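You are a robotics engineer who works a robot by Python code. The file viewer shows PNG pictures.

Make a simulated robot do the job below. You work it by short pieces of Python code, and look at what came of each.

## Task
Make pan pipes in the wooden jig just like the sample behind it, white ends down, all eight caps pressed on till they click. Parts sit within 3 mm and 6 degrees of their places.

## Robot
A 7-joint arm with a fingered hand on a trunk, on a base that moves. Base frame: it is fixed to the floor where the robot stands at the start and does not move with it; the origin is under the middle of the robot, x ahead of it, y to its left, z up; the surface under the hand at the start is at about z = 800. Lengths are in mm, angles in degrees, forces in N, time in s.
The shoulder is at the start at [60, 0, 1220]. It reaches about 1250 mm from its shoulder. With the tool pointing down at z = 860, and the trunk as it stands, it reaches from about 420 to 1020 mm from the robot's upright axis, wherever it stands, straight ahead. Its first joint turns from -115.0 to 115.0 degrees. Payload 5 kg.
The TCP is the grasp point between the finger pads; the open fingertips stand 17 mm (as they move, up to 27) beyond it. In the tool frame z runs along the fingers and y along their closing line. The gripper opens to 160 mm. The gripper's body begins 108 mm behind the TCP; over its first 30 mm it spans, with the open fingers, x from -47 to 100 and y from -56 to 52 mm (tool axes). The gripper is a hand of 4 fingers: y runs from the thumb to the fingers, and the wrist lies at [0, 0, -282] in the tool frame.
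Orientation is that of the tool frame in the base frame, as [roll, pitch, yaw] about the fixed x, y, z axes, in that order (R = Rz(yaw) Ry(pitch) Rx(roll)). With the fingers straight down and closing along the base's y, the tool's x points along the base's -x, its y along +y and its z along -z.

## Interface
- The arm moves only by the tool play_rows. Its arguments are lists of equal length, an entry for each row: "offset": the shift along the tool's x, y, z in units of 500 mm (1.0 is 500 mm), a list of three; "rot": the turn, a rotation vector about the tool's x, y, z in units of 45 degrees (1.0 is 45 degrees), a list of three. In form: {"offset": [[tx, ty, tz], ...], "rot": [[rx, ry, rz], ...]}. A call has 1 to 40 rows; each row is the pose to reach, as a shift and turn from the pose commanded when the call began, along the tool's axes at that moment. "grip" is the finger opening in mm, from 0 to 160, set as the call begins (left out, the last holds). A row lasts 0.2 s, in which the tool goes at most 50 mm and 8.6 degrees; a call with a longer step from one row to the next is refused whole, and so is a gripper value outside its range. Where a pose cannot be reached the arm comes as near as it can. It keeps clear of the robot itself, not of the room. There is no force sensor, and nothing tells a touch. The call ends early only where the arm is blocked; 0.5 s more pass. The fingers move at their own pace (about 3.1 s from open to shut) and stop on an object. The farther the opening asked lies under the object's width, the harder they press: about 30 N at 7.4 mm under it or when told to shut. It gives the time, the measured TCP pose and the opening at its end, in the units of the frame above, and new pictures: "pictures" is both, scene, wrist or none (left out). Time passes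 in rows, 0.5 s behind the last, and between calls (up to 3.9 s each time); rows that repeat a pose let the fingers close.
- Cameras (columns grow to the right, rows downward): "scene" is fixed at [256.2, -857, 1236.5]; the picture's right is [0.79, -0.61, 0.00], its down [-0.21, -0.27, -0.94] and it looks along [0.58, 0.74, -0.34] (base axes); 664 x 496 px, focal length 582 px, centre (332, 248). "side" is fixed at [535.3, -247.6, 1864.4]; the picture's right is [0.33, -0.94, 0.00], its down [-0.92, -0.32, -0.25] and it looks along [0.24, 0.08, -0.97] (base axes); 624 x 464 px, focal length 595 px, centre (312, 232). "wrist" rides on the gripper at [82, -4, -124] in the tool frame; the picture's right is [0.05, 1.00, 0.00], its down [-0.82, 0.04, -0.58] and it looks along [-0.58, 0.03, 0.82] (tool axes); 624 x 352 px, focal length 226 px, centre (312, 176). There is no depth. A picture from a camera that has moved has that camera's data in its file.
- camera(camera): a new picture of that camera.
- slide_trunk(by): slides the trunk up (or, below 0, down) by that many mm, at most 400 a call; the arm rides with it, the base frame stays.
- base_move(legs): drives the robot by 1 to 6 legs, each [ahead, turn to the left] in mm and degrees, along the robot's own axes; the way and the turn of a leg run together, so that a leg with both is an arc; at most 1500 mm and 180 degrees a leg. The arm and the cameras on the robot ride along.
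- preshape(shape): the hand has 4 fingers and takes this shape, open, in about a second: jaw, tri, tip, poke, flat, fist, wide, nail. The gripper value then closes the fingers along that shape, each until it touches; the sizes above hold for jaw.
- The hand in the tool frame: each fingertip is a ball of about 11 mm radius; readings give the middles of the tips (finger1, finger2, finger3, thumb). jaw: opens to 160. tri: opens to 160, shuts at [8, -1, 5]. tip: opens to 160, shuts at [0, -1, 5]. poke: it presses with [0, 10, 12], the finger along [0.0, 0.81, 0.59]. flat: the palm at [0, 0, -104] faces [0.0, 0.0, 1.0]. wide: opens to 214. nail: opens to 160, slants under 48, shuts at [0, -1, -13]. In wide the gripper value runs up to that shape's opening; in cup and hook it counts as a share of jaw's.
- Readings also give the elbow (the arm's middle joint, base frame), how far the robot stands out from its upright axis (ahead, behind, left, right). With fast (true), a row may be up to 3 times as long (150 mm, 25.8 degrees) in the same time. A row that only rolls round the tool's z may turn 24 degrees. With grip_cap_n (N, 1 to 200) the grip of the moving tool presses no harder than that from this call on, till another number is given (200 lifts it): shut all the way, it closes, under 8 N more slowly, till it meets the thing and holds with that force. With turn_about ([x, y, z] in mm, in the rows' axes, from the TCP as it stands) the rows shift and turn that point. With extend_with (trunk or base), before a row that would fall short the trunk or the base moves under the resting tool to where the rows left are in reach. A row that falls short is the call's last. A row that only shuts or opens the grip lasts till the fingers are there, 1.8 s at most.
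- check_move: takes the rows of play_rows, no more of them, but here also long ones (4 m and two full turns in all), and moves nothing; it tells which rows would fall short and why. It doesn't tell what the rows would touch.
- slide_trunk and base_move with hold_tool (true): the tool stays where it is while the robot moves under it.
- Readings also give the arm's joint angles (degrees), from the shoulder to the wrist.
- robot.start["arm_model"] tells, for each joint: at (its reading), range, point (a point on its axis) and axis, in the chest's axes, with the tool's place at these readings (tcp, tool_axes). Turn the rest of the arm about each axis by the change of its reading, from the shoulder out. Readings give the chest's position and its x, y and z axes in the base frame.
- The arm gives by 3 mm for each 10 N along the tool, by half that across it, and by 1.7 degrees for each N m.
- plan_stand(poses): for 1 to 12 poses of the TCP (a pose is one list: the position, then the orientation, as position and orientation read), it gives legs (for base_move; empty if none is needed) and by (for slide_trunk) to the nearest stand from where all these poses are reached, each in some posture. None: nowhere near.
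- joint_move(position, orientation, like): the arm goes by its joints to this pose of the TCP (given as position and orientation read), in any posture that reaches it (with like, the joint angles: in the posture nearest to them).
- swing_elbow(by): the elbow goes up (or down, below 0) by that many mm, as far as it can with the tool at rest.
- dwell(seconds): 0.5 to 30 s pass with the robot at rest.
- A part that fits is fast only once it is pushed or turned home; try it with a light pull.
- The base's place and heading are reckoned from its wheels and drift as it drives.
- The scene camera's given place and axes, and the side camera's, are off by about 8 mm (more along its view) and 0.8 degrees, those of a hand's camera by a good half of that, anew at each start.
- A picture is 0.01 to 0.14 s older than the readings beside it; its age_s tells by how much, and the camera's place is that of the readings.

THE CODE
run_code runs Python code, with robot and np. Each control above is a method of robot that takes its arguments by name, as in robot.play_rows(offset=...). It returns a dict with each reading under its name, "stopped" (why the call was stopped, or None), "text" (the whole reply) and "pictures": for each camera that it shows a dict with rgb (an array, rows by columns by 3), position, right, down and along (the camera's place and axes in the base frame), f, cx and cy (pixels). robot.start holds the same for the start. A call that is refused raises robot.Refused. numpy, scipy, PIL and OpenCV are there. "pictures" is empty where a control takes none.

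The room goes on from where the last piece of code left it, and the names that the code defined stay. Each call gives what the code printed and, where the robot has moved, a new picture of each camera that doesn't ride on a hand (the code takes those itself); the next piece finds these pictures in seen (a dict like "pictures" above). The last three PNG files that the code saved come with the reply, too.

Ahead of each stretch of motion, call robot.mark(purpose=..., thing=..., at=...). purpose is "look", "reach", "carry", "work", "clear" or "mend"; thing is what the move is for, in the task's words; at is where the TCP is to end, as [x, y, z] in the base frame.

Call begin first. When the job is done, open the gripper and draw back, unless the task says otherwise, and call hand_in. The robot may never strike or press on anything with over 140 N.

Request:
begin()

```text
The code runs in /workdir/runs/start0.
time_s: 0.0
position: [707.2, 128.9, 1122.2]
orientation: [-179.9, 0.0, -180.0]
finger_gap: 159.9
shape: jaw
fingertips: [[29.7, 89.6, 6.5], [-0.1, 90.0, 6.6], [-30.5, 89.9, 6.7], [0.4, -92.9, 4.2]]
joint angles: [8.2, 29.0, 25.9, 100.0, -15.0, 54.4, -66.4]
elbow: [335.5, -20.5, 1638.5]
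trunk travel left (down, up): [-575.0, 415.0]
robot x, y, heading: [1.4, 1.1, 0.1]
stands out: [771.0, 310.0, 350.0, 350.0]
chest position: [-0.7, -0.4, 1218.7]
chest axes: [[1.0, 0.0, -0.0001], [0.0, 1.0, -0.0001], [0.0001, 0.0001, 1.0]]
at 0 s; pictures: scene, side
```

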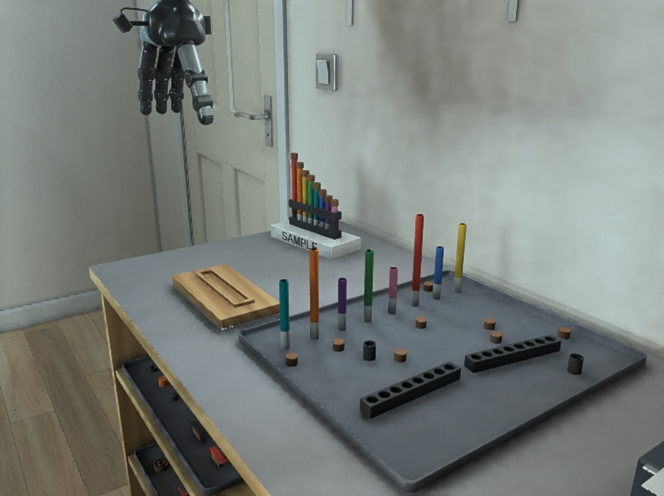

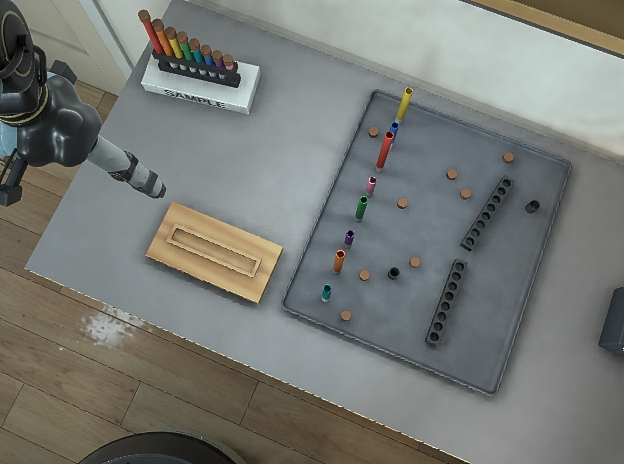

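```python
from PIL import Image
import json
S=robot.start
print(S.keys())
print(S['arm_model'])
for k,v in S['pictures'].items():
    print(k,{a:b for a,b in v.items() if a!='rgb'})
w=robot.camera(camera='wrist')
print(w['text'])
print({a:b for a,b in w['pictures']['wrist'].items() if a!='rgb'})
def up(img,box,s,name):
    im=Image.fromarray(img).crop(box); im=im.resize((int(im.width*s),int(im.height*s)),Image.LANCZOS); im.save(name)
up(S['pictures']['scene']['rgb'],(260,135,380,265),8,'a.png')
up(S['pictures']['side']['rgb'],(125,0,275,125),8,'b.png')
up(w['pictures']['wrist']['rgb'],(0,0,624,352),2,'c.png')
```

```text
dict_keys(['stopped', 'text', 'time_s', 'position', 'orientation', 'finger_gap', 'shape', 'fingertips', 'joint angles', 'elbow', 'trunk travel left (down, up)', 'robot x, y, heading', 'stands out', 'chest position', 'chest axes', 'pictures', 'arm_model'])
{'at': [8.21, 29.03, 25.87, 99.99, -15.03, 54.43, -66.36], 'range': [[-112.0, 112.0], [-18.0, 155.0], [-147.0, 147.0], [2.0, 147.0], [-164.0, 164.0], [-115.0, 115.0], [-172.0, 172.0]], 'point': [[59.9, -0.1, -99.9], [59.9, -0.1, 0.1], [131.8, -10.5, 131.0], [335.9, -21.0, 417.7], [472.5, 26.7, 365.9], [706.0, 129.0, 183.7], [706.0, 129.1, 113.7]], 'axis': [[0.0001, 0.0001, -1.0], [0.1429, 0.9897, 0.0001], [0.4801, -0.0694, 0.8744], [-0.249, 0.9451, 0.2117], [0.7451, 0.3266, -0.5815], [-0.401, 0.9161, 0.0008], [-0.0001, 0.0008, -1.0]], 'slides': [False, False, False, False, False, False, False], 'tcp': [706.0, 129.2, -98.0], 'tool_axes': [[-1.0, -0.0001, 0.0001], [-0.0001, 1.0, 0.0008], [-0.0001, 0.0008, -1.0]]}
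scene {'position': array([ 256.2, -857. , 1236.5]), 'right': array([ 0.7898, -0.6133,  0.    ]), 'down': array([-0.2083, -0.2683, -0.9405]), 'along': array([ 0.5769,  0.7429, -0.3397]), 'f': 581.7, 'cx': 332.0, 'cy': 248.0, 'age_s': 0.076}
wrist {'position': array([ 624. ,  125.6, 1244.9]), 'right': array([-0.0509,  0.9987,  0.0013]), 'down': array([0.8159, 0.0408, 0.5767]), 'along': array([ 0.5759,  0.0305, -0.8169]), 'f': 226.2, 'cx': 312.0, 'cy': 176.0, 'age_s': 0.034}
side {'position': array([ 535.3, -247.6, 1864.4]), 'right': array([ 0.3272, -0.9449,  0.    ]), 'down': array([-0.9151, -0.3169, -0.2492]), 'along': array([ 0.2355,  0.0816, -0.9684]), 'f': 594.7, 'cx': 312.0, 'cy': 232.0, 'age_s': 0.09}
taken
{'position': array([ 624. ,  125.6, 1244.9]), 'right': array([-0.0509,  0.9987,  0.0013]), 'down': array([0.8159, 0.0408, 0.5767]), 'along': array([ 0.5759,  0.0305, -0.8169]), 'f': 226.2, 'cx': 312.0, 'cy': 176.0, 'age_s': 0.034}
at 0 s; pictures: a.png, b.png, c.png
```

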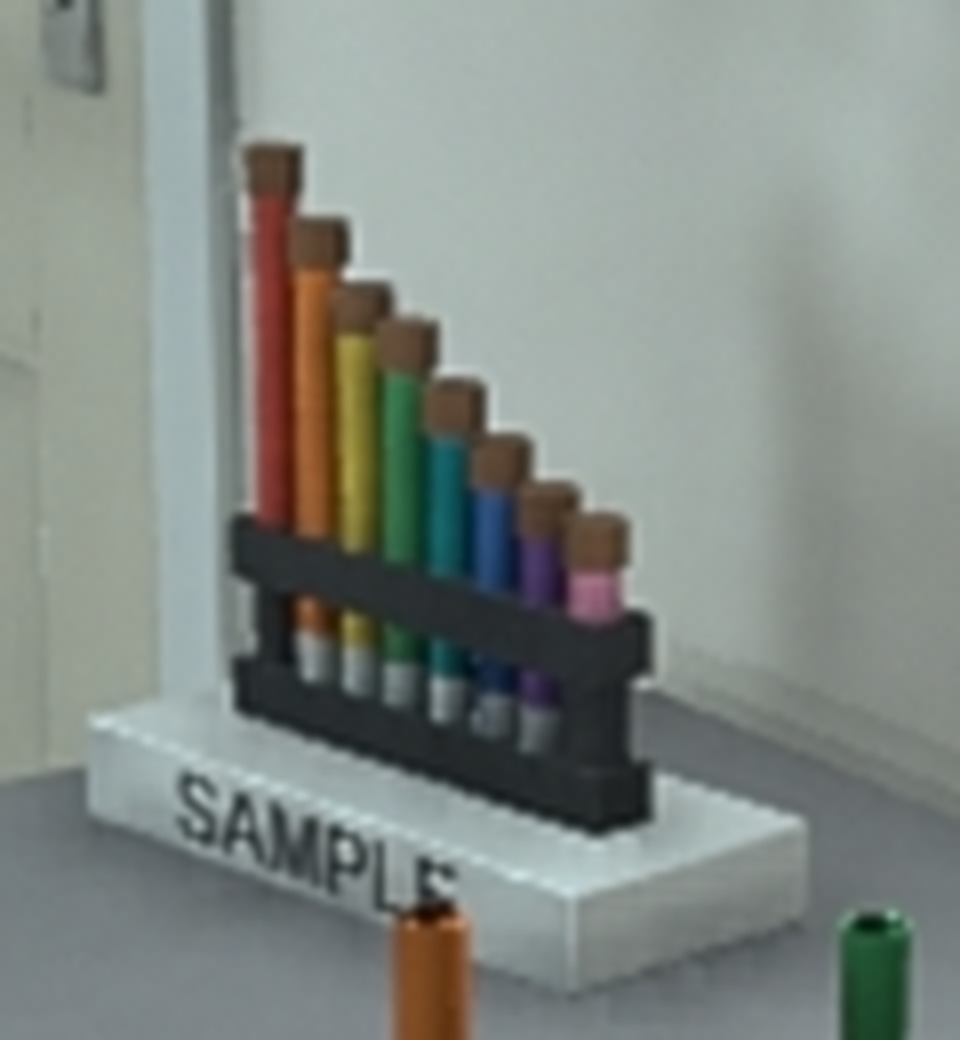

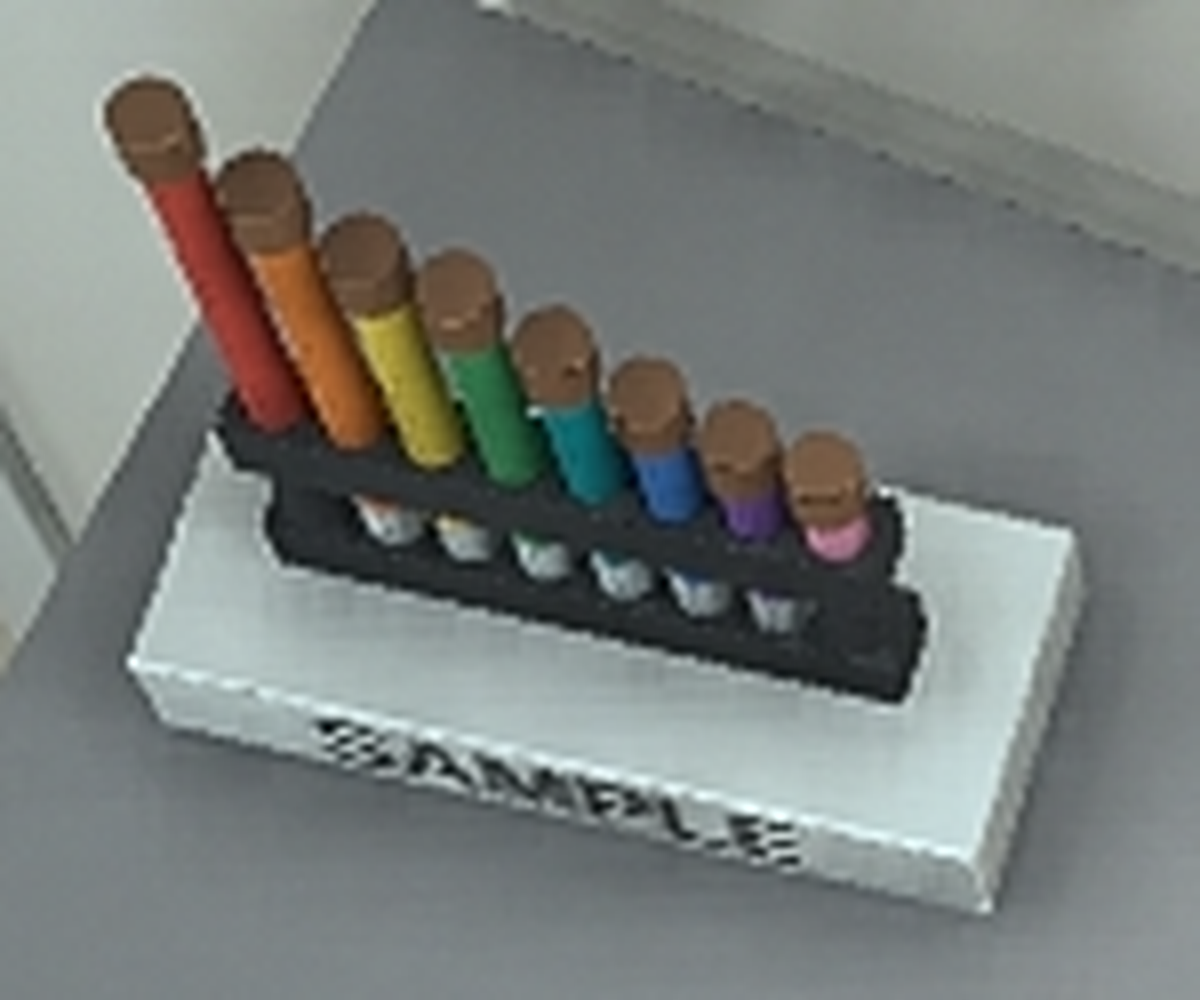

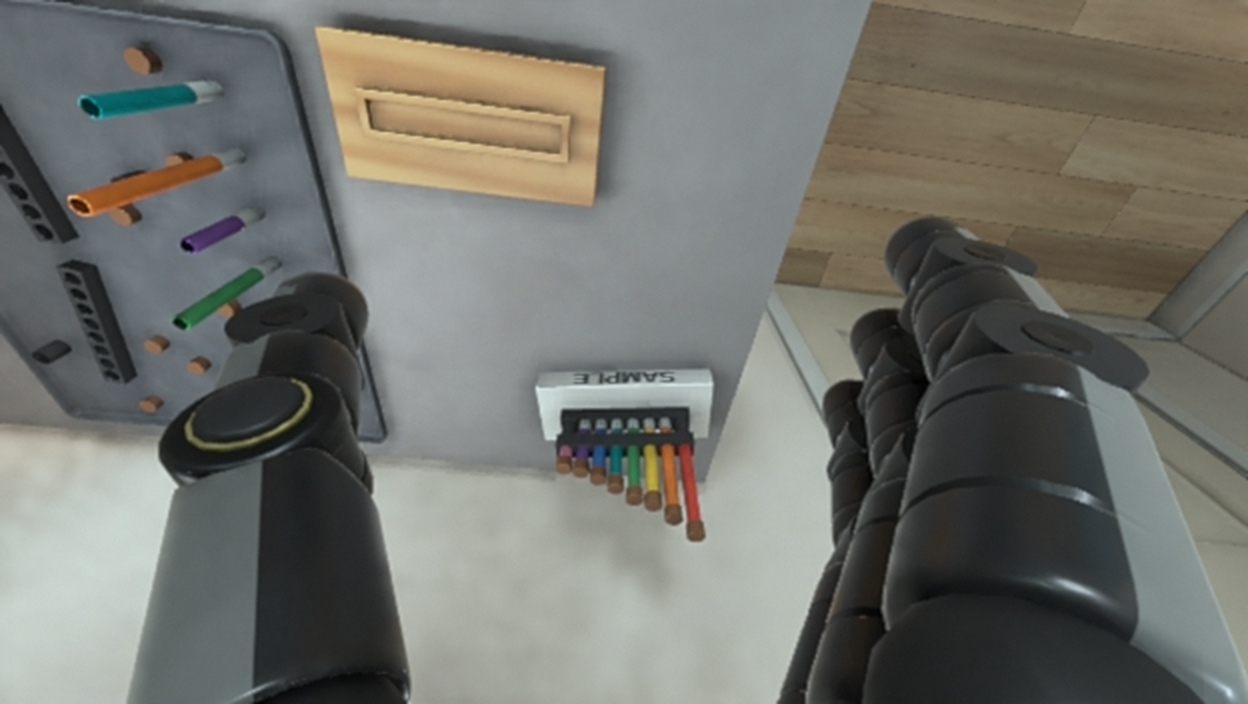

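```python
P0={'scene':S['pictures']['scene'],'side':S['pictures']['side'],'wrist':w['pictures']['wrist']}
up(P0['scene']['rgb'],(260,200,480,380),6,'a.png')
up(P0['scene']['rgb'],(340,300,620,440),5,'b.png')
up(P0['side']['rgb'],(300,70,580,370),4,'c.png')
```

```text
at 0 s; pictures: a.png, b.png, c.png
```

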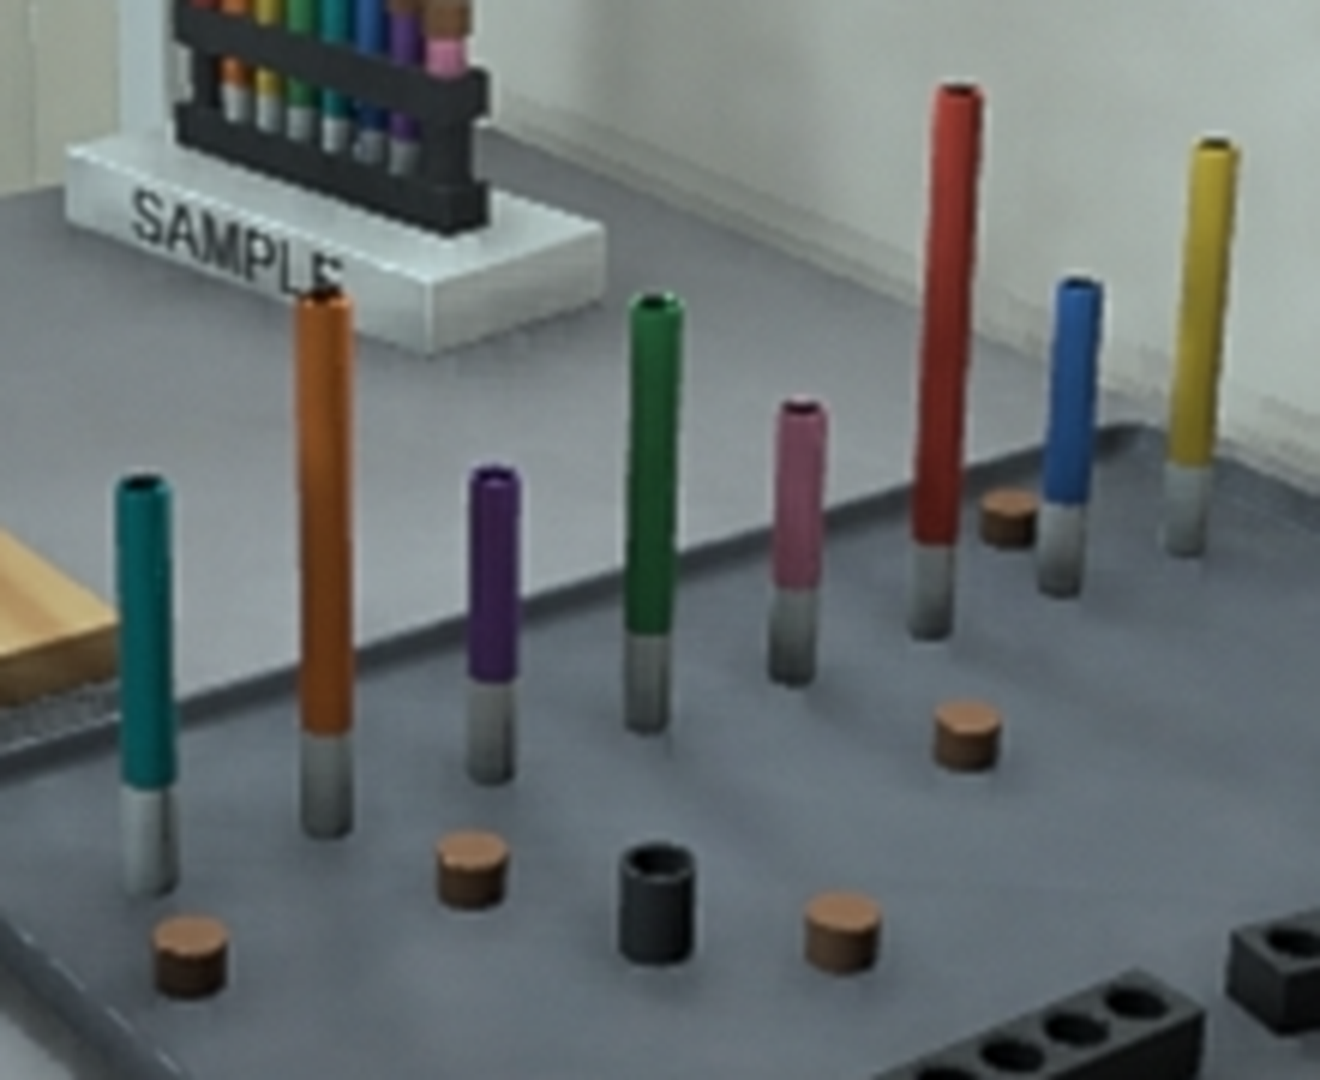

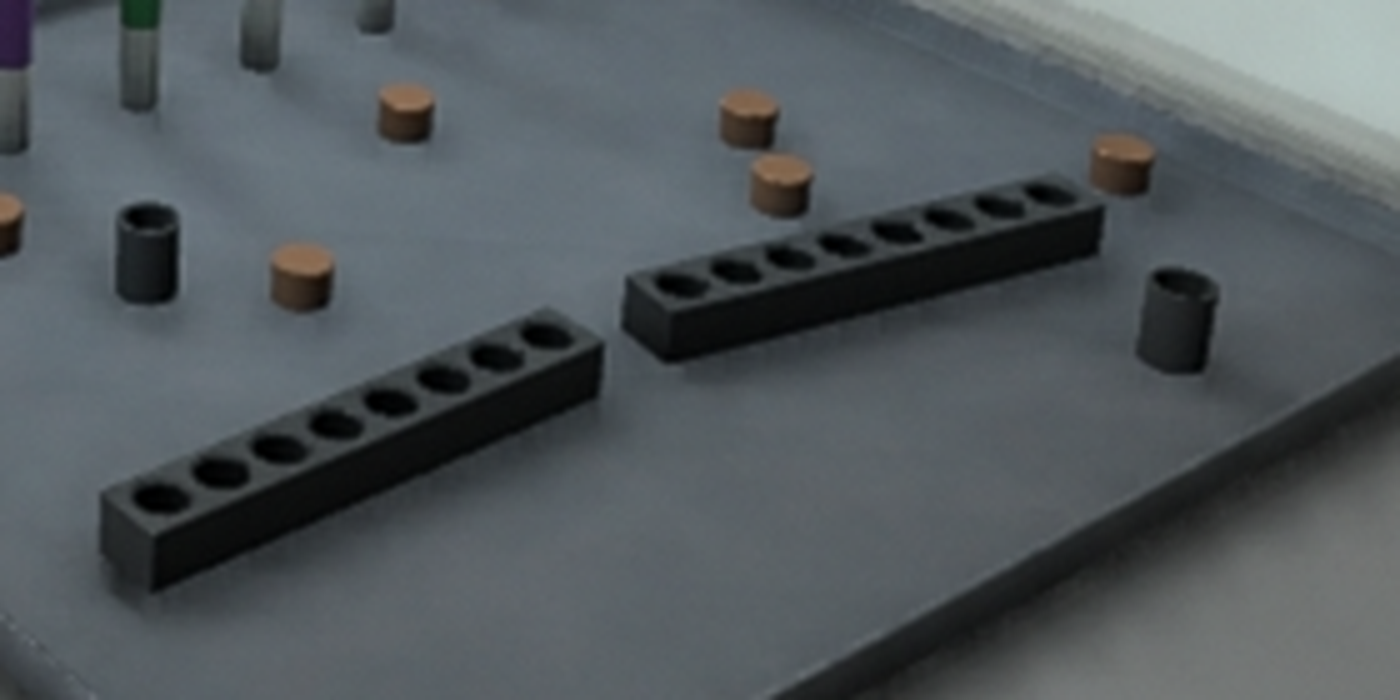

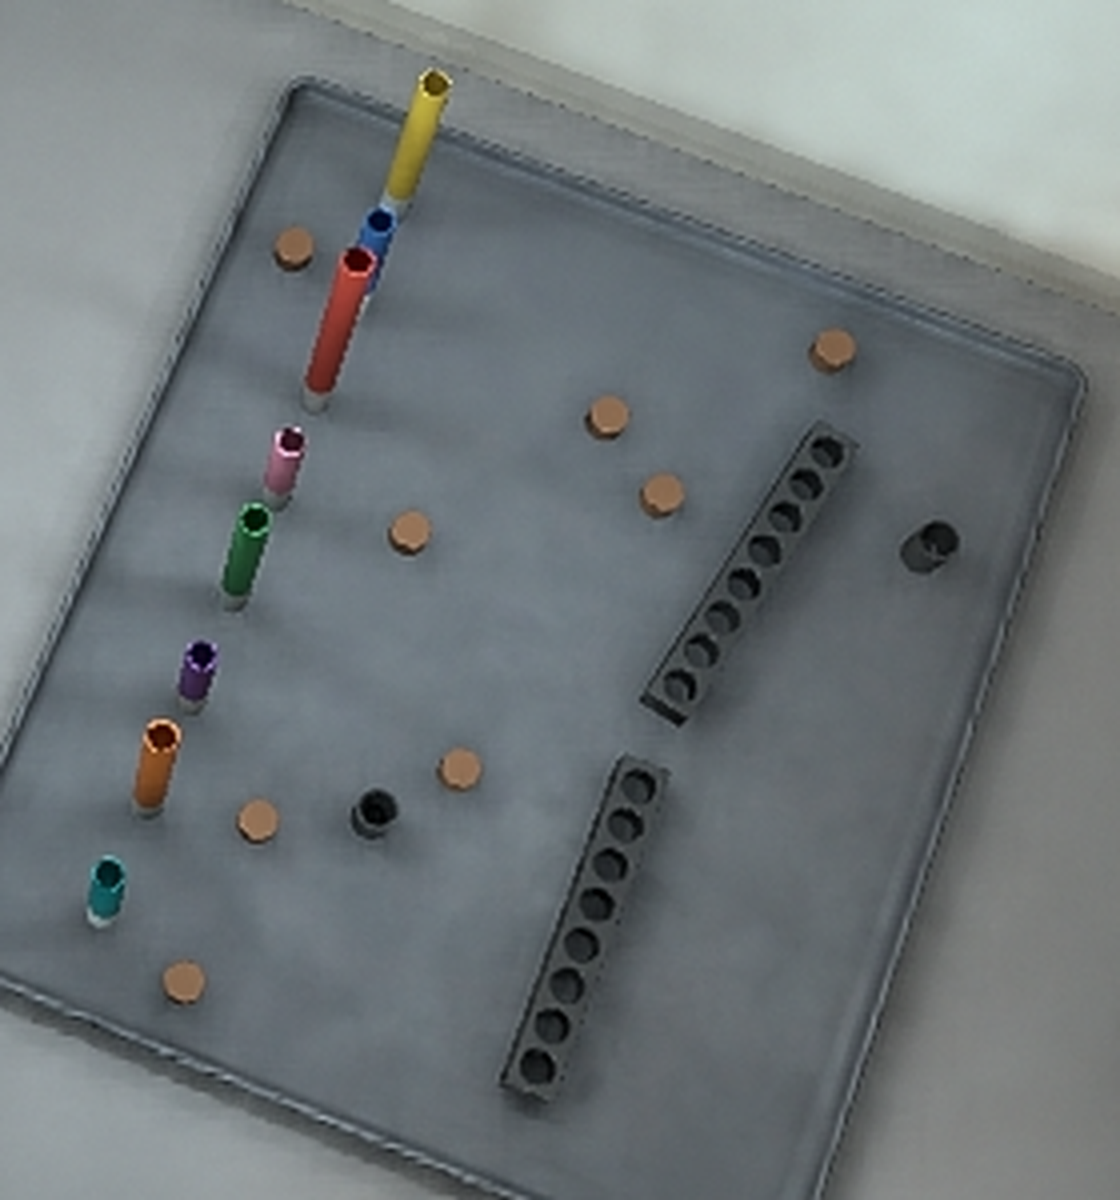

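```python
import cv2, time
from scipy.spatial.transform import Rotation as Rot
from scipy.optimize import least_squares
np.set_printoptions(precision=2,suppress=True,linewidth=160)
def shot(cam,n=4):
    ps=[robot.camera(camera=cam) for i in range(n)]
    p=dict(ps[-1]['pictures'][cam])
    a=np.array([q['pictures'][cam]['rgb'].astype(np.float32) for q in ps])
    p['avg']=a.mean(0); p['sd']=float(a.std(0).mean()); p['rgb']=np.clip(p['avg']+.5,0,255).astype(np.uint8)
    p['allpos']=np.array([q['pictures'][cam]['position'] for q in ps])
    return p,ps[-1]
for c in ['scene','side','wrist']:
    P0[c],r=shot(c,8)
    print(c,P0[c]['sd'],P0[c]['allpos'][:3], r.keys())
print(S['joint angles'],S['position'],S['orientation'])
def upg(img,box,s,name,step=10,gamma=1.0,pts=None,lines=None):
    x0,y0,x1,y1=box
    im=np.clip(img,0,255).astype(np.float32)
    im=255*(im/255)**gamma
    # pixel centre convention: pixel i covers [i,i+1)
    M=np.array([[s,0,s*(0.5-x0)-0.5],[0,s,s*(0.5-y0)-0.5]],float)
    o=cv2.warpAffine(im,M,(int((x1-x0)*s),int((y1-y0)*s)),flags=cv2.INTER_CUBIC)
    o=np.clip(o,0,255).astype(np.uint8).copy()
    if step:
        for x in range(int(np.ceil(x0/step))*step,int(x1),step):
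            X=int((x-x0)*s); cv2.line(o,(X,0),(X,8),(255,255,0),1); cv2.putText(o,str(x),(X+2,20),0,0.4,(255,255,0),1)
        for y in range(int(np.ceil(y0/step))*step,int(y1),step):
            Y=int((y-y0)*s); cv2.line(o,(0,Y),(8,Y),(255,255,0),1); cv2.putText(o,str(y),(10,Y+4),0,0.4,(255,255,0),1)
    if pts is not None:
        for p in pts:
            cv2.circle(o,(int(round(((p[0]-x0)*s-.5)*16)),int(round(((p[1]-y0)*s-.5)*16))),24,(255,0,255),-1,cv2.LINE_AA,4)
    if lines is not None:
        for l in lines:
            q=np.round(((np.asarray(l)-[x0,y0])*s-.5)*16).astype(np.int32)
            cv2.polylines(o,[q],False,(0,255,0),1,cv2.LINE_AA,4)
    if name: Image.fromarray(o).save(name)
    return o
upg(P0['scene']['avg'],(160,250,300,345),9,'a.png')
upg(P0['side']['avg'],(140,195,290,310),8,'b.png')
upg(P0['wrist']['avg'],(150,5,310,110),8,'c.png')
```

```text
scene 0.6903179883956909 [[ 256.2 -857.  1236.5]
 [ 256.2 -857.  1236.5]
 [ 256.2 -857.  1236.5]] dict_keys(['stopped', 'text', 'taken', 'pictures'])
side 0.690916121006012 [[ 535.3 -247.6 1864.4]
 [ 535.3 -247.6 1864.4]
 [ 535.3 -247.6 1864.4]] dict_keys(['stopped', 'text', 'taken', 'pictures'])
wrist 3.165607452392578 [[ 624.   125.6 1244.9]
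 [ 624.   125.6 1244.9]
 [ 624.   125.6 1244.9]] dict_keys(['stopped', 'text', 'taken', 'pictures'])
[8.2, 29.0, 25.9, 100.0, -15.0, 54.4, -66.4] [707.2, 128.9, 1122.2] [-179.9, 0.0, -180.0]
at 0 s; pictures: a.png, b.png, c.png
```

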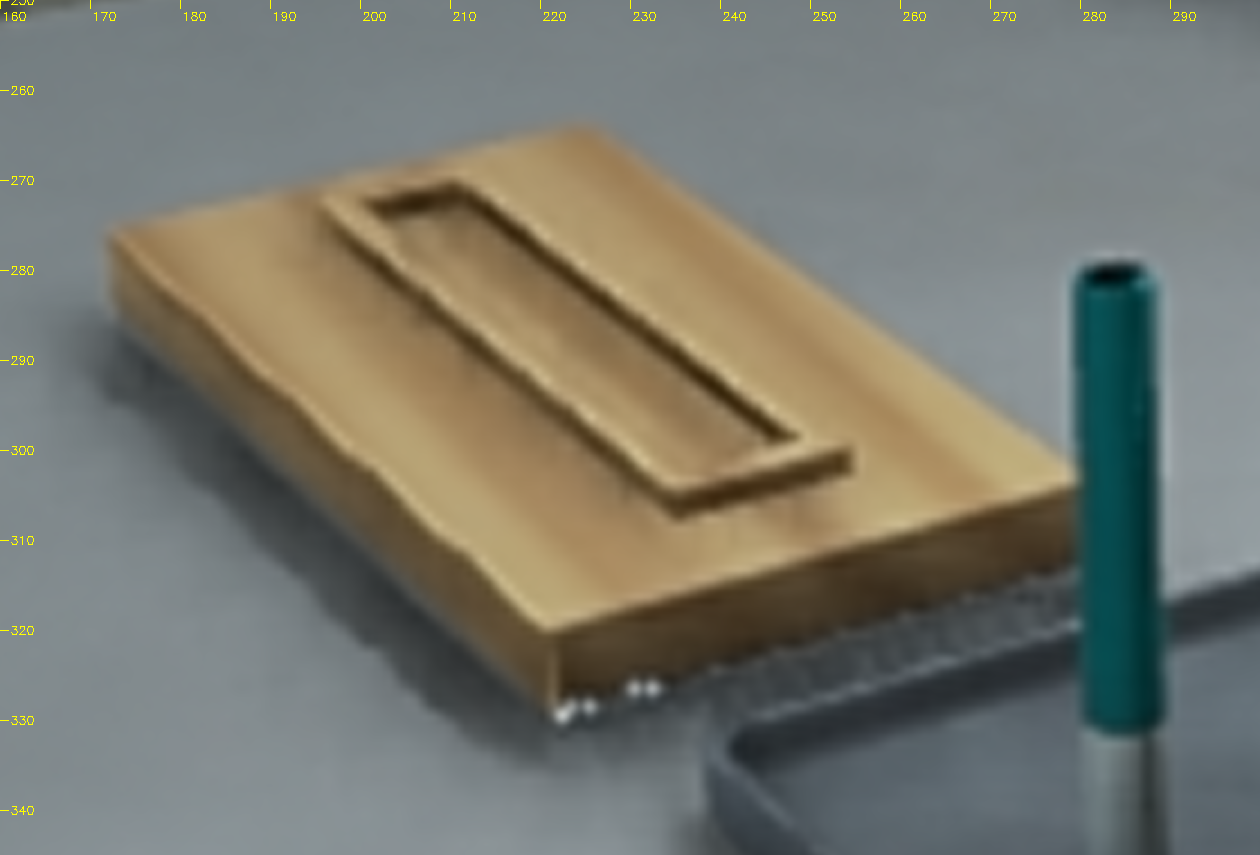

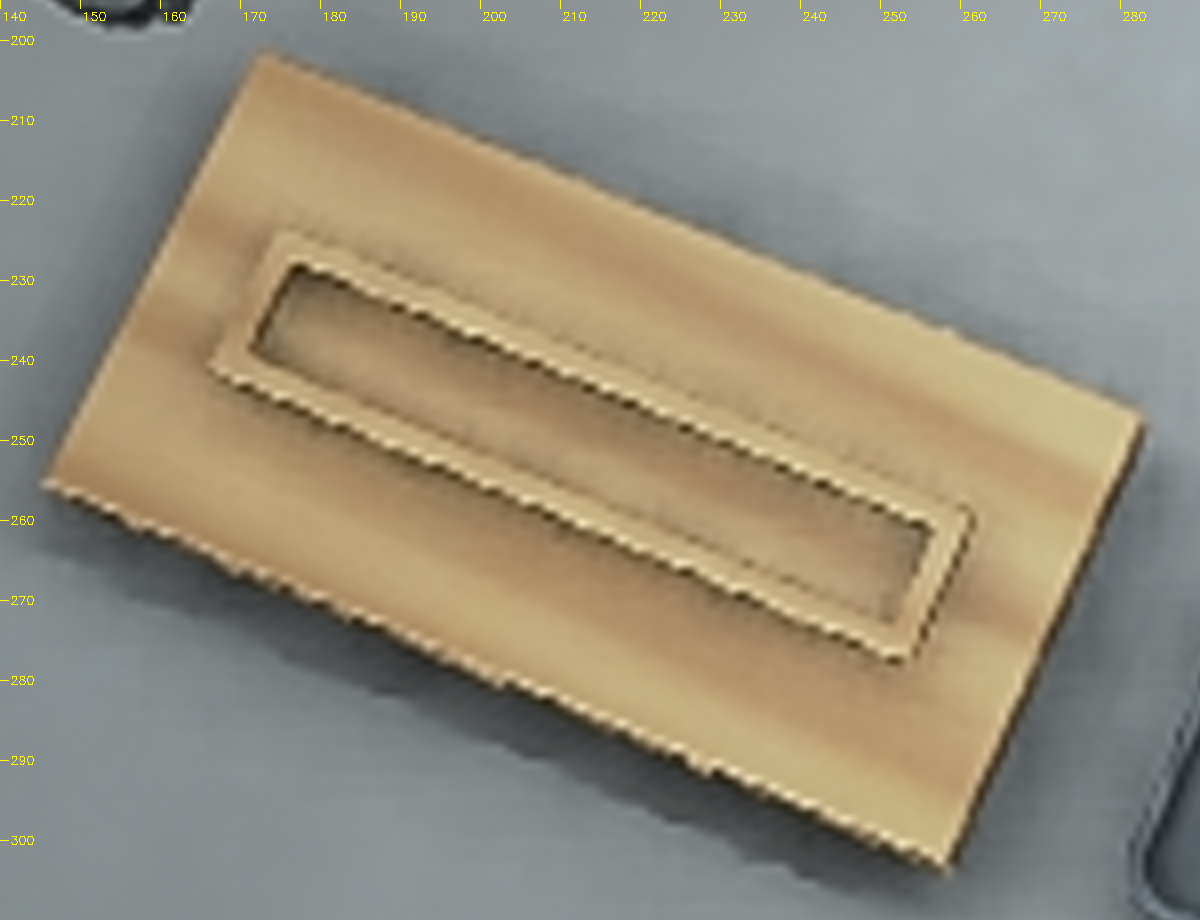

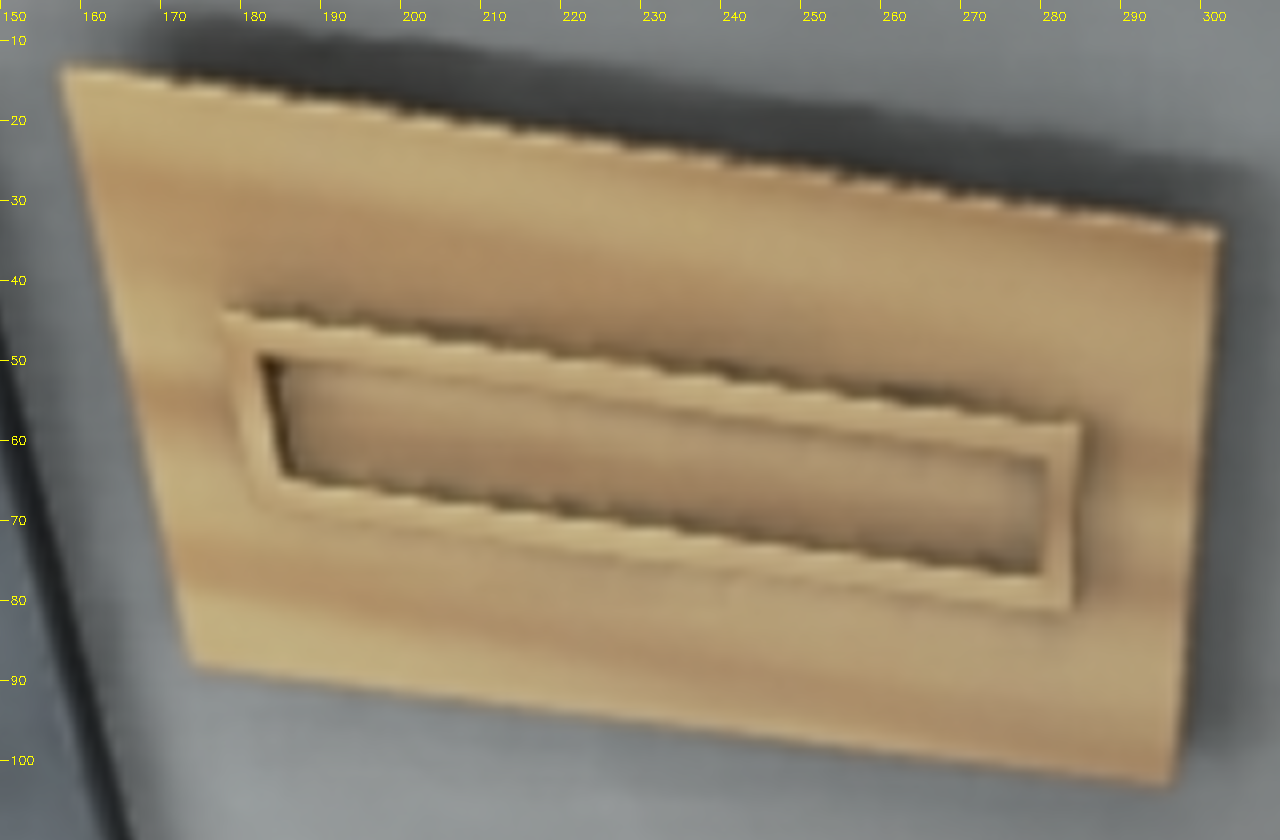

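```python
upg(P0['side']['avg'],(310,80,430,210),9,'a.png')
upg(P0['side']['avg'],(310,205,480,355),8,'b.png')
upg(P0['wrist']['avg'],(0,15,150,215),6,'c.png')
```

```text
at 0 s; pictures: a.png, b.png, c.png
```

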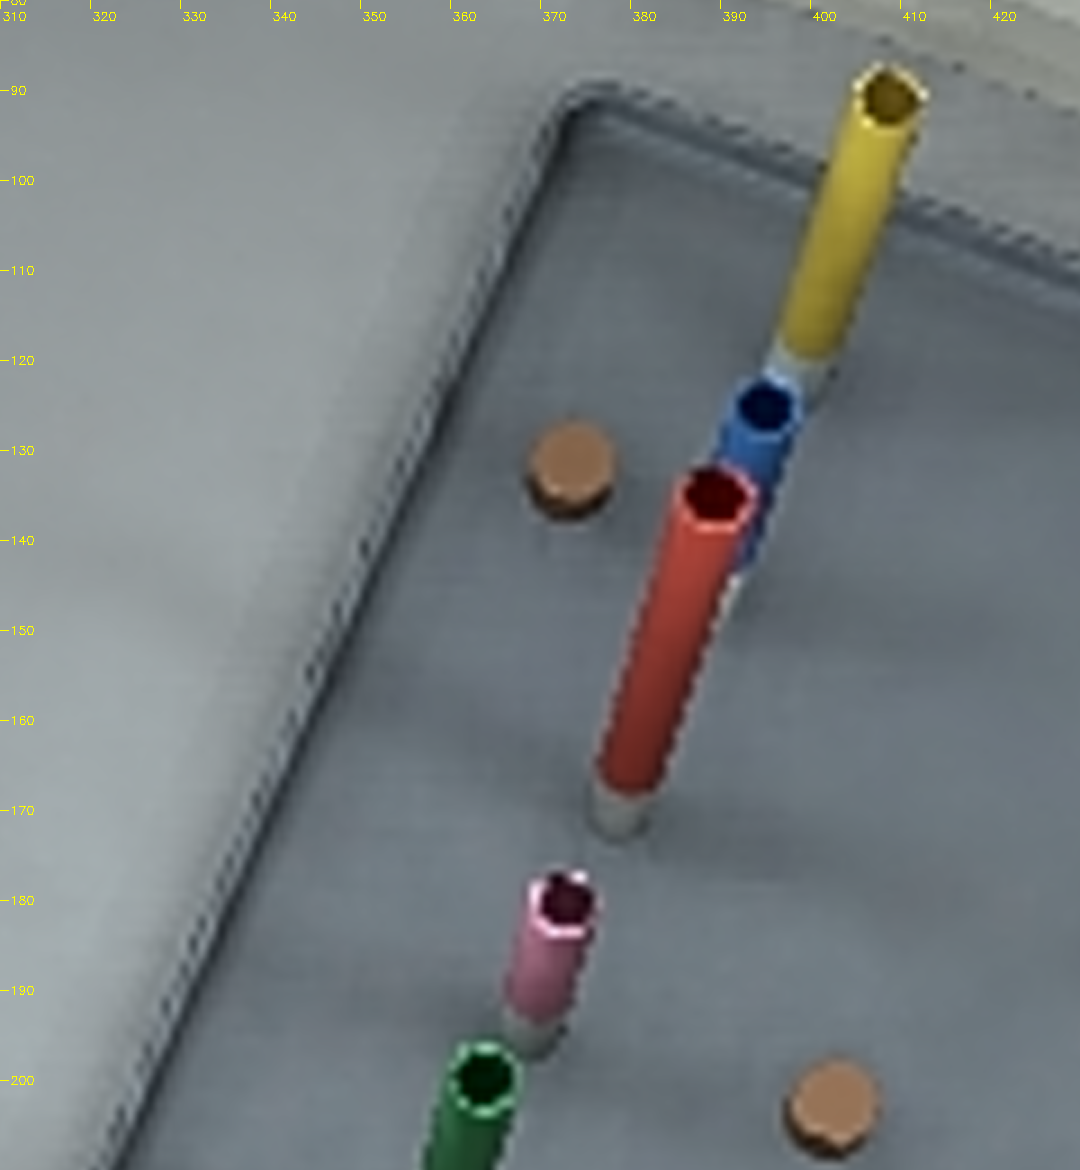

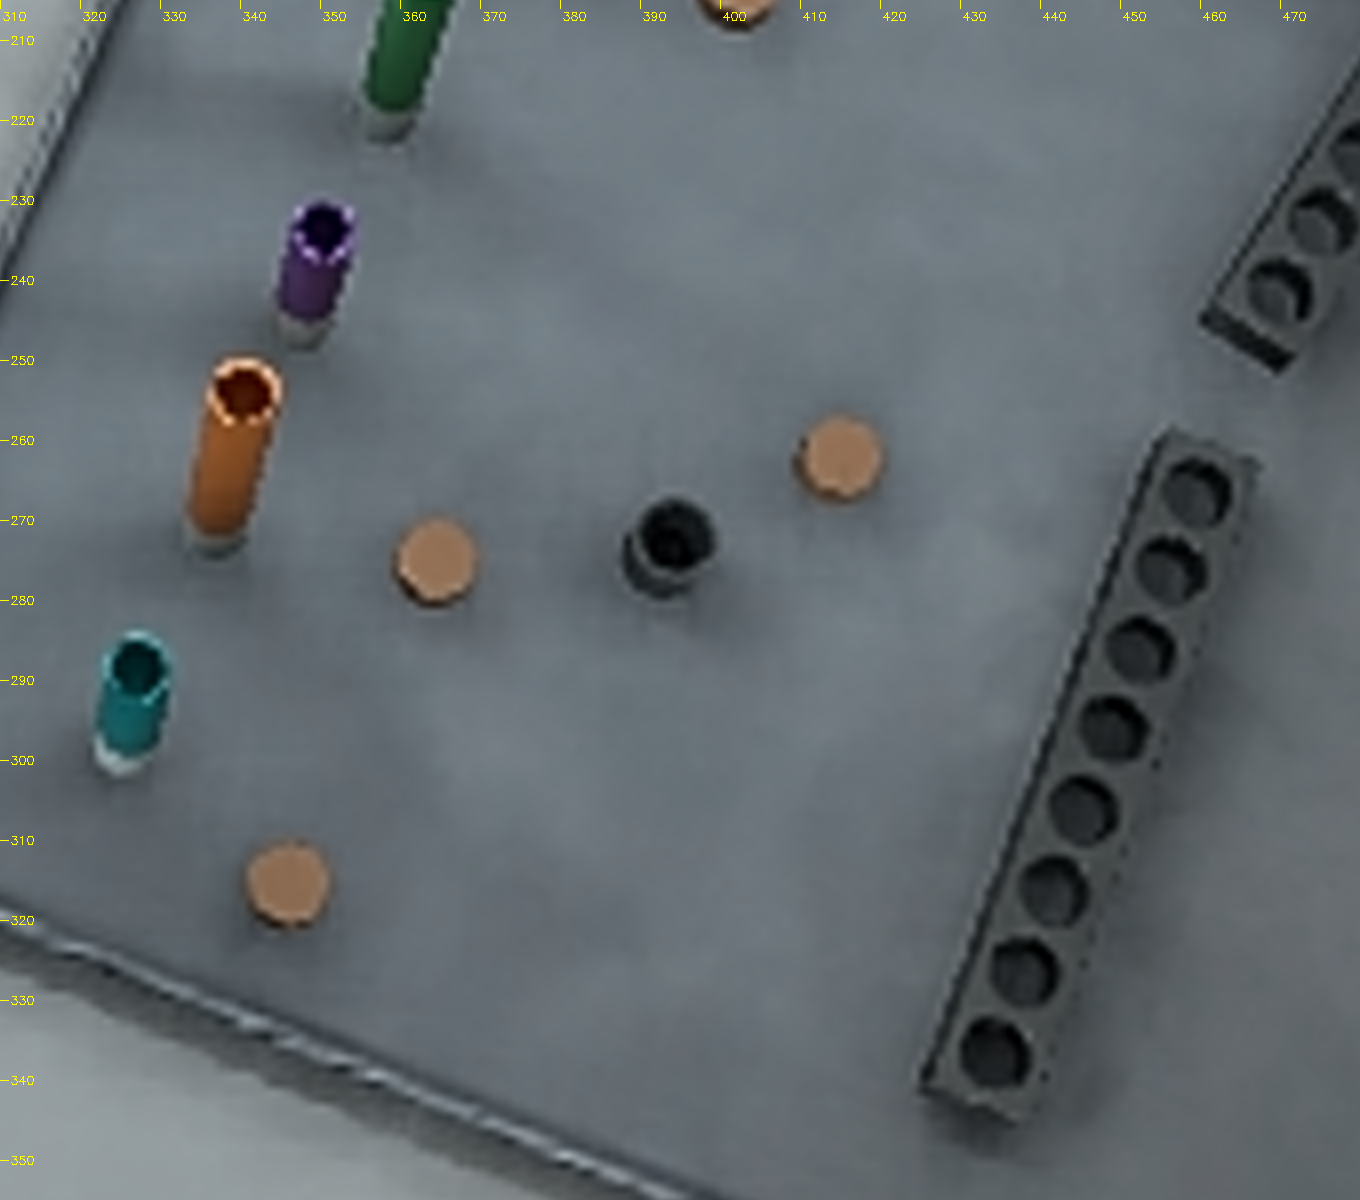

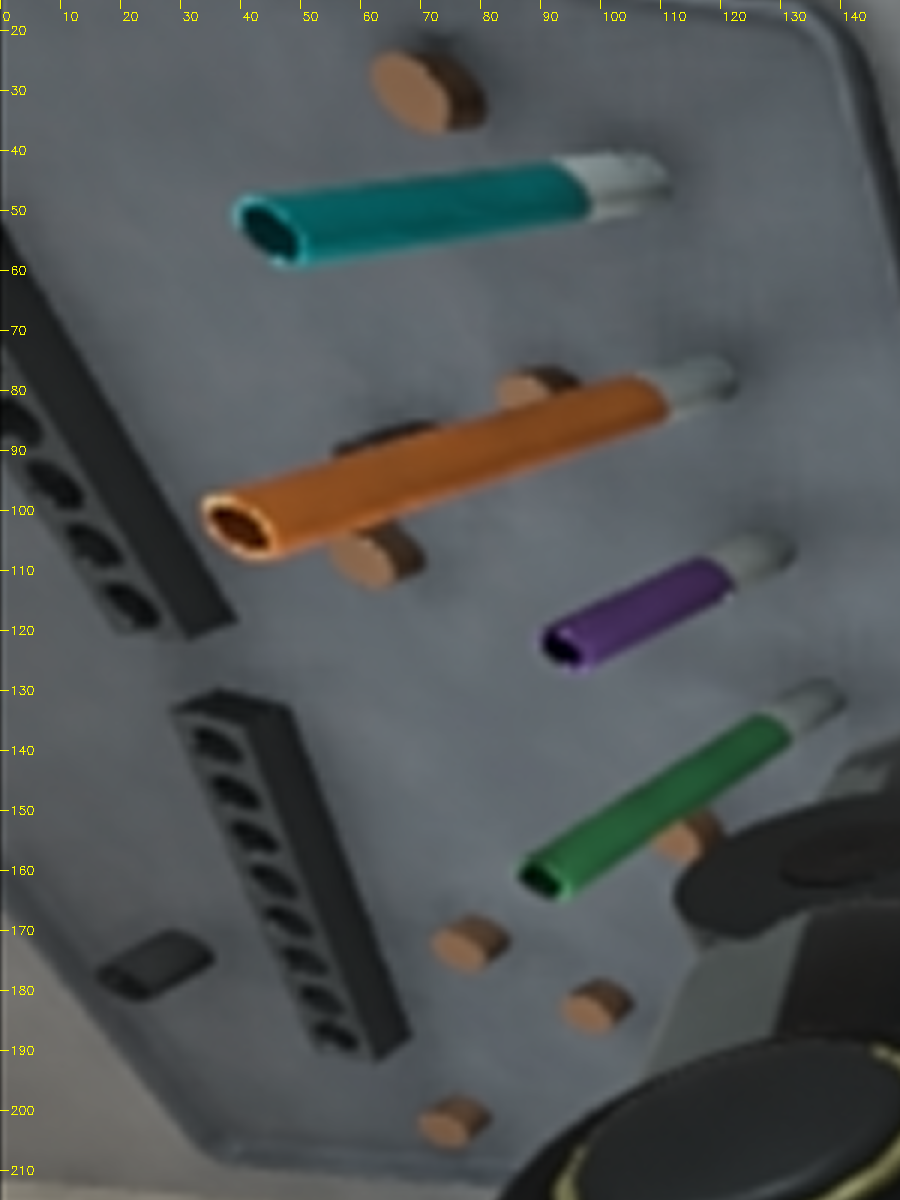

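```python
obs={
'A':dict(scene=(171.7,275.7),side=(145.3,255.4),wrist=(302.5,33.6)),
'B':dict(scene=(221.3,320.2),side=(258.4,303.8),wrist=(157.4,13.1)),
'C':dict(side=(282.8,246.8),wrist=(173.8,88.0)),
'D':dict(scene=(225,263.5),side=(172.6,201.2),wrist=(296.8,103.4)),
'rB':dict(scene=(235.0,304.8),side=(253.3,277.2),wrist=(177.8,43.7)),
'rC':dict(scene=(254.5,299.6),side=(261.3,258.6)),
'rA':dict(side=(165.8,241.0),wrist=(285.3,57.9)),
'iD':dict(scene=(210.8,270.0),side=(176.5,227.5),wrist=(280.3,77.0)),
'iC':dict(scene=(249,298.5),side=(256.3,260.5),wrist=(185.2,64.6)),
'teal':dict(scene=(283.7,280.6),side=(327.2,288.4),wrist=(45.0,53.5)),
'orange':dict(scene=(314.0,249.0),side=(340.5,253.9),wrist=(40.0,102.7)),
'purple':dict(scene=(342.5,279.0),side=(350.3,233.8),wrist=(93.8,123.0)),
'green':dict(scene=(369.2,250.3),side=(363.8,199.8),wrist=(90.5,161.7)),
'pink':dict(scene=(393.5,267.8),side=(372.8,180.3)),
'red':dict(scene=(419.8,215.2),side=(389.6,135.0)),
'blue':dict(scene=(439.8,247.3),side=(395.0,125.1)),
'yellow':dict(scene=(462.5,224.2),side=(408.8,90.7)),
'c1':dict(scene=(291.8,355.8),side=(346.1,315.4),wrist=(68.5,30.3)),
'c2':dict(scene=(338.8,341.7),side=(364.8,275.1)),
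'c3':dict(scene=(400.5,352.0),side=(415.4,262.0)),
'c4':dict(scene=(421.3,319.7),side=(402.8,202.6)),
'c5':dict(scene=(428.3,283.8),side=(373.8,131.4)),
'c6':dict(scene=(489.8,320.8),side=(452.3,173.5),wrist=(97.7,183.3)),
'c7':dict(scene=(496.4,333.8),side=(465.8,193.3),wrist=(76.2,172.7)),
'c8':dict(scene=(564.6,330.0),side=(508.8,157.0),wrist=(74.2,202.5)),
's1':dict(scene=(369.7,343.3),side=(394.5,272.3)),
's2':dict(scene=(576.6,356.4),side=(534.8,205.0)),
'b1a':dict(scene=(372.2,399.6),side=(434.5,336.6)),
'b1b':dict(scene=(449.2,367.2),side=(459.8,266.6),wrist=(22.2,116)),
'b2a':dict(scene=(476.4,357.0),side=(470.1,241.5),wrist=(36.2,139)),
'b2b':dict(scene=(549.8,338.8),side=(506.8,182.8),wrist=(55.7,187.8)),
'pNR':dict(scene=(331.3,247.1),side=(247.3,107.3)),
'pFR':dict(scene=(361,237.5),side=(259,66.3)),
'pNL':dict(scene=(271,225),side=(141.3,82.5)),
'sred':dict(scene=(294.3,153.8),side=(143.6,14.0),wrist=(348.3,267)),
'spink':dict(scene=(334.8,200.3),side=(228.0,58.3),wrist=(281.8,233.5)),
}
class Cam:
    def __init__(s,pos,R,f,cx,cy,k=0.): s.pos=np.array(pos,float); s.R=R; s.f=f; s.cx=cx; s.cy=cy; s.k=k   # R columns right,down,along
    def proj(s,X):
        q=(np.asarray(X,float)-s.pos)@s.R
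        u=q[...,:2]/q[...,2:3]
        u=u*(1+s.k*(u**2).sum(-1,keepdims=True))
        return u*s.f+[s.cx,s.cy]
    def ray(s,p):
        d=(np.array(p,float)-[s.cx,s.cy])/s.f; u=d.copy()
        for i in range(8): u=d/(1+s.k*(u@u))
        v=s.R@np.array([u[0],u[1],1.]); return v/np.linalg.norm(v)
    def atz(s,p,z):
        v=s.ray(p); return s.pos+v*(z-s.pos[2])/v[2]
    def mod(s,d,k=None,fs=1.):
        return Cam(s.pos+s.R@d[:3], s.R@Rot.from_rotvec(np.radians(d[3:6])).as_matrix(), s.f*fs,s.cx,s.cy,s.k if k is None else k)
def ortho(R):
    U,_,V=np.linalg.svd(R); return U@V
def mk(p): return Cam(p['position'],ortho(np.array([p['right'],p['down'],p['along']]).T),p['f'],p['cx'],p['cy'])
C0={c:mk(P0[c]) for c in P0}
def tri(cs,ps):
    A=np.zeros((3,3));b=np.zeros(3)
    for c,p in zip(cs,ps):
        v=c.ray(p);M=np.eye(3)-np.outer(v,v);A+=M;b+=M@c.pos
    return np.linalg.solve(A,b)
names=list(obs)
X0=np.array([tri([C0[c] for c in obs[n]],list(obs[n].values())) for n in names])
cn=['scene','side','wrist']
def run(usek):
  def res(x,ret=False):
    cs={c:C0[c].mod(x[7*i:7*i+6],k=x[7*i+6]) for i,c in enumerate(cn)}
    X=dict(zip(names,x[21:].reshape(-1,3)))
    r=[]
    for n in names:
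        for c,p in obs[n].items(): r+=list((cs[c].proj(X[n])-p)/0.3)
    nr=len(r)
    for i,c in enumerate(cn):
        s=0.55 if c=='wrist' else 1
        r+=list(x[7*i:7*i+3]/(np.array([5,5,9])*s))+list(x[7*i+3:7*i+6]/(0.5*s))+[x[7*i+6]/(0.05 if usek else 1e-5)]
    for g in [['A','B','C','D'],['c%d'%i for i in range(1,9)],['s1','s2'],['b1a','b1b','b2a','b2b'],['rB','rC','rA','iD','iC'],['pNR','pFR','pNL']]:
        z=np.array([X[n][2] for n in g]); r+=list((z-z.mean())/0.2)
    if ret: return cs,X,np.array(r[:nr])*0.3
    return np.array(r)
  o=least_squares(res,np.r_[np.zeros(21),X0.ravel()],loss='soft_l1',x_scale='jac')
  cs,X,r=res(o.x,True)
  print(o.cost,r.std());print(np.round(o.x[:21].reshape(3,7),3).tolist())
  return cs,X
cs,X=run(False)
cs2,X2=run(True)
for n in names: print(n,X[n],X2[n])
```

```text
28.191159691073075 0.1744804641653434
[[4.434, -3.513, -8.302, 0.022, 0.73, 0.048, 0.0], [-5.405, 1.798, 4.426, 0.033, 0.094, 0.209, -0.0], [-0.118, -0.227, 1.647, -0.209, -0.098, -0.215, -0.0]]
26.963822679101938 0.16870696619199335
[[3.359, -3.946, -9.163, -0.002, 0.808, 0.066, 0.01], [-5.083, 2.319, 3.777, 0.103, 0.057, 0.271, -0.0], [-0.151, -0.078, 2.52, -0.289, 0.033, -0.167, -0.004]]
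A [649.54 110.66 822.4 ] [650.41 111.75 821.91]
B [ 634.8  -109.52  822.33] [ 635.38 -108.68  821.85]
C [ 743.82 -116.54  822.43] [ 744.65 -115.63  821.93]
D [759.18 103.32 822.44] [760.23 104.42 821.94]
rB [673.35 -86.43 829.46] [674.07 -85.51 828.96]
rC [709.51 -88.38 829.46] [710.21 -87.57 828.97]
rA [684.39  83.85 829.5 ] [685.32  84.91 829.01]
iD [713.79  75.09 829.51] [714.76  76.15 829.01]
iC [703.11 -81.49 829.62] [703.9  -80.6  829.12]
teal [ 683.49 -217.85  913.88] [ 683.8  -217.36  913.74]
orange [ 735.71 -221.11  951.35] [ 736.11 -220.67  951.21]
purple [ 787.62 -224.79  891.53] [ 788.29 -224.2   891.1 ]
green [ 839.73 -227.96  927.99] [ 840.45 -227.47  927.62]
pink [ 891.77 -231.52  886.66] [ 892.54 -231.16  886.32]
red [ 944.26 -234.98  968.3 ] [ 945.   -234.77  968.15]
blue [ 996.21 -237.99  901.31] [ 997.14 -237.75  900.98]
yellow [1048.79 -241.77  934.24] [1049.76 -241.61  933.97]
c1 [ 665.   -261.32  816.51] [ 665.3  -260.82  816.08]
c2 [ 743.58 -270.74  816.49] [ 744.13 -270.19  816.03]
c3 [ 795.09 -349.06  816.46] [ 795.65 -348.66  816.  ]
c4 [ 894.5  -296.11  816.42] [ 895.27 -295.77  815.96]
c5 [1011.9  -203.41  816.45] [1012.98 -203.07  815.98]
c6 [ 978.09 -367.07  816.45] [ 979.03 -366.74  815.97]
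c7 [ 949.17 -401.09  816.5 ] [ 949.91 -400.82  816.04]
c8 [1044.49 -458.3   816.35] [1045.22 -458.1   815.91]
s1 [ 762.51 -318.32  828.41] [ 762.98 -317.9   828.09]
s2 [ 963.53 -523.18  828.4 ] [ 963.95 -522.9   828.12]
b1a [ 678.4  -416.67  821.73] [ 678.66 -416.22  821.44]
b1b [ 811.98 -425.31  821.67] [ 812.24 -425.13  821.42]
b2a [ 862.27 -431.05  821.68] [ 862.67 -430.84  821.41]
b2b [ 991.05 -465.92  821.83] [ 991.6  -465.73  821.56]
pNR [975.61  37.82 828.2 ] [977.08  38.73 827.5 ]
pFR [1064.61   46.26  828.21] [1066.3    47.11  827.51]
pNL [959.08 247.51 828.17] [960.82 248.93 827.47]
sred [1006.46  213.43  996.01] [1008.14  214.53  995.66]
spink [1016.95   79.66  914.07] [1018.52   80.58  913.52]
at 0 s; pictures: none, as the robot has not moved
```

```python
sd=cs['side'];sc=cs['scene'];wc=cs['wrist']
for p in [(26,270),(200,352),(430,462),(172,1)]: print('side table',p,sd.atz(p,800))
for p in [(90,268),(268,494)]: print('scene table',sc.atz(p,800))
for p in [(370,72),(580,150),(190,2)]: print('back',sd.atz(p,800))
for z in [200,300,400]: print('base front',[sd.atz(p,z) for p in [(80,463),(160,432),(245,463)]])
def RT(psi,pitch=0,roll=0):
    # tool frame: psi about Z from start orientation, then pitch about tool y, roll about tool x
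    return Rot.from_euler('z',psi,degrees=True).as_matrix()@np.diag([-1.,1,-1])@Rot.from_euler('y',pitch,degrees=True).as_matrix()@Rot.from_euler('x',roll,degrees=True).as_matrix()
def rpy(R): return list(Rot.from_matrix(R).as_euler('xyz',degrees=True))
poses=[[697,64,1010]+rpy(RT(86)),[697,-70,850]+rpy(RT(86)),[1049,-242,885]+rpy(RT(0)),[1049,-242,1040]+rpy(RT(0)),[1044,-458,820]+rpy(RT(0)),[963,-523,825]+rpy(RT(0)),[665,-261,820]+rpy(RT(0)),[1012,-203,820]+rpy(RT(0))]
print(robot.plan_stand(poses=poses)['text'])
upg(P0['scene']['avg'],(0,0,664,496),2,'a.png',step=50,gamma=0.8)
upg(P0['side']['avg'],(0,0,624,464),2,'b.png',step=50,gamma=0.8)
```

```text
side table (26, 270) [557.09 311.83 800.  ]
side table (200, 352) [523.33 -39.7  800.  ]
side table (430, 462) [ 479.61 -470.35  800.  ]
side table (172, 1) [1160.73  273.74  800.  ]
scene table [557.39 303.63 800.  ]
scene table [ 503.28 -450.52  800.  ]
back [1138.14 -157.73  800.  ]
back [1110.32 -586.62  800.  ]
back [1170.47  238.05  800.  ]
base front [array([150.54, 267.55, 200.  ]), array([289.72,  98.95, 200.  ]), array([ 290.3 , -141.33,  200.  ])]
base front [array([173.58, 236.81, 300.  ]), array([304.37,  78.36, 300.  ]), array([ 304.92, -147.43,  300.  ])]
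base front [array([196.62, 206.07, 400.  ]), array([319.02,  57.78, 400.  ]), array([ 319.54, -153.54,  400.  ])]
legs: [[0.0, -18.4], [237.2, 0.0], [0.0, 18.4]]
by: 0.0
at 0 s; pictures: scene, side, a.png, b.png
```

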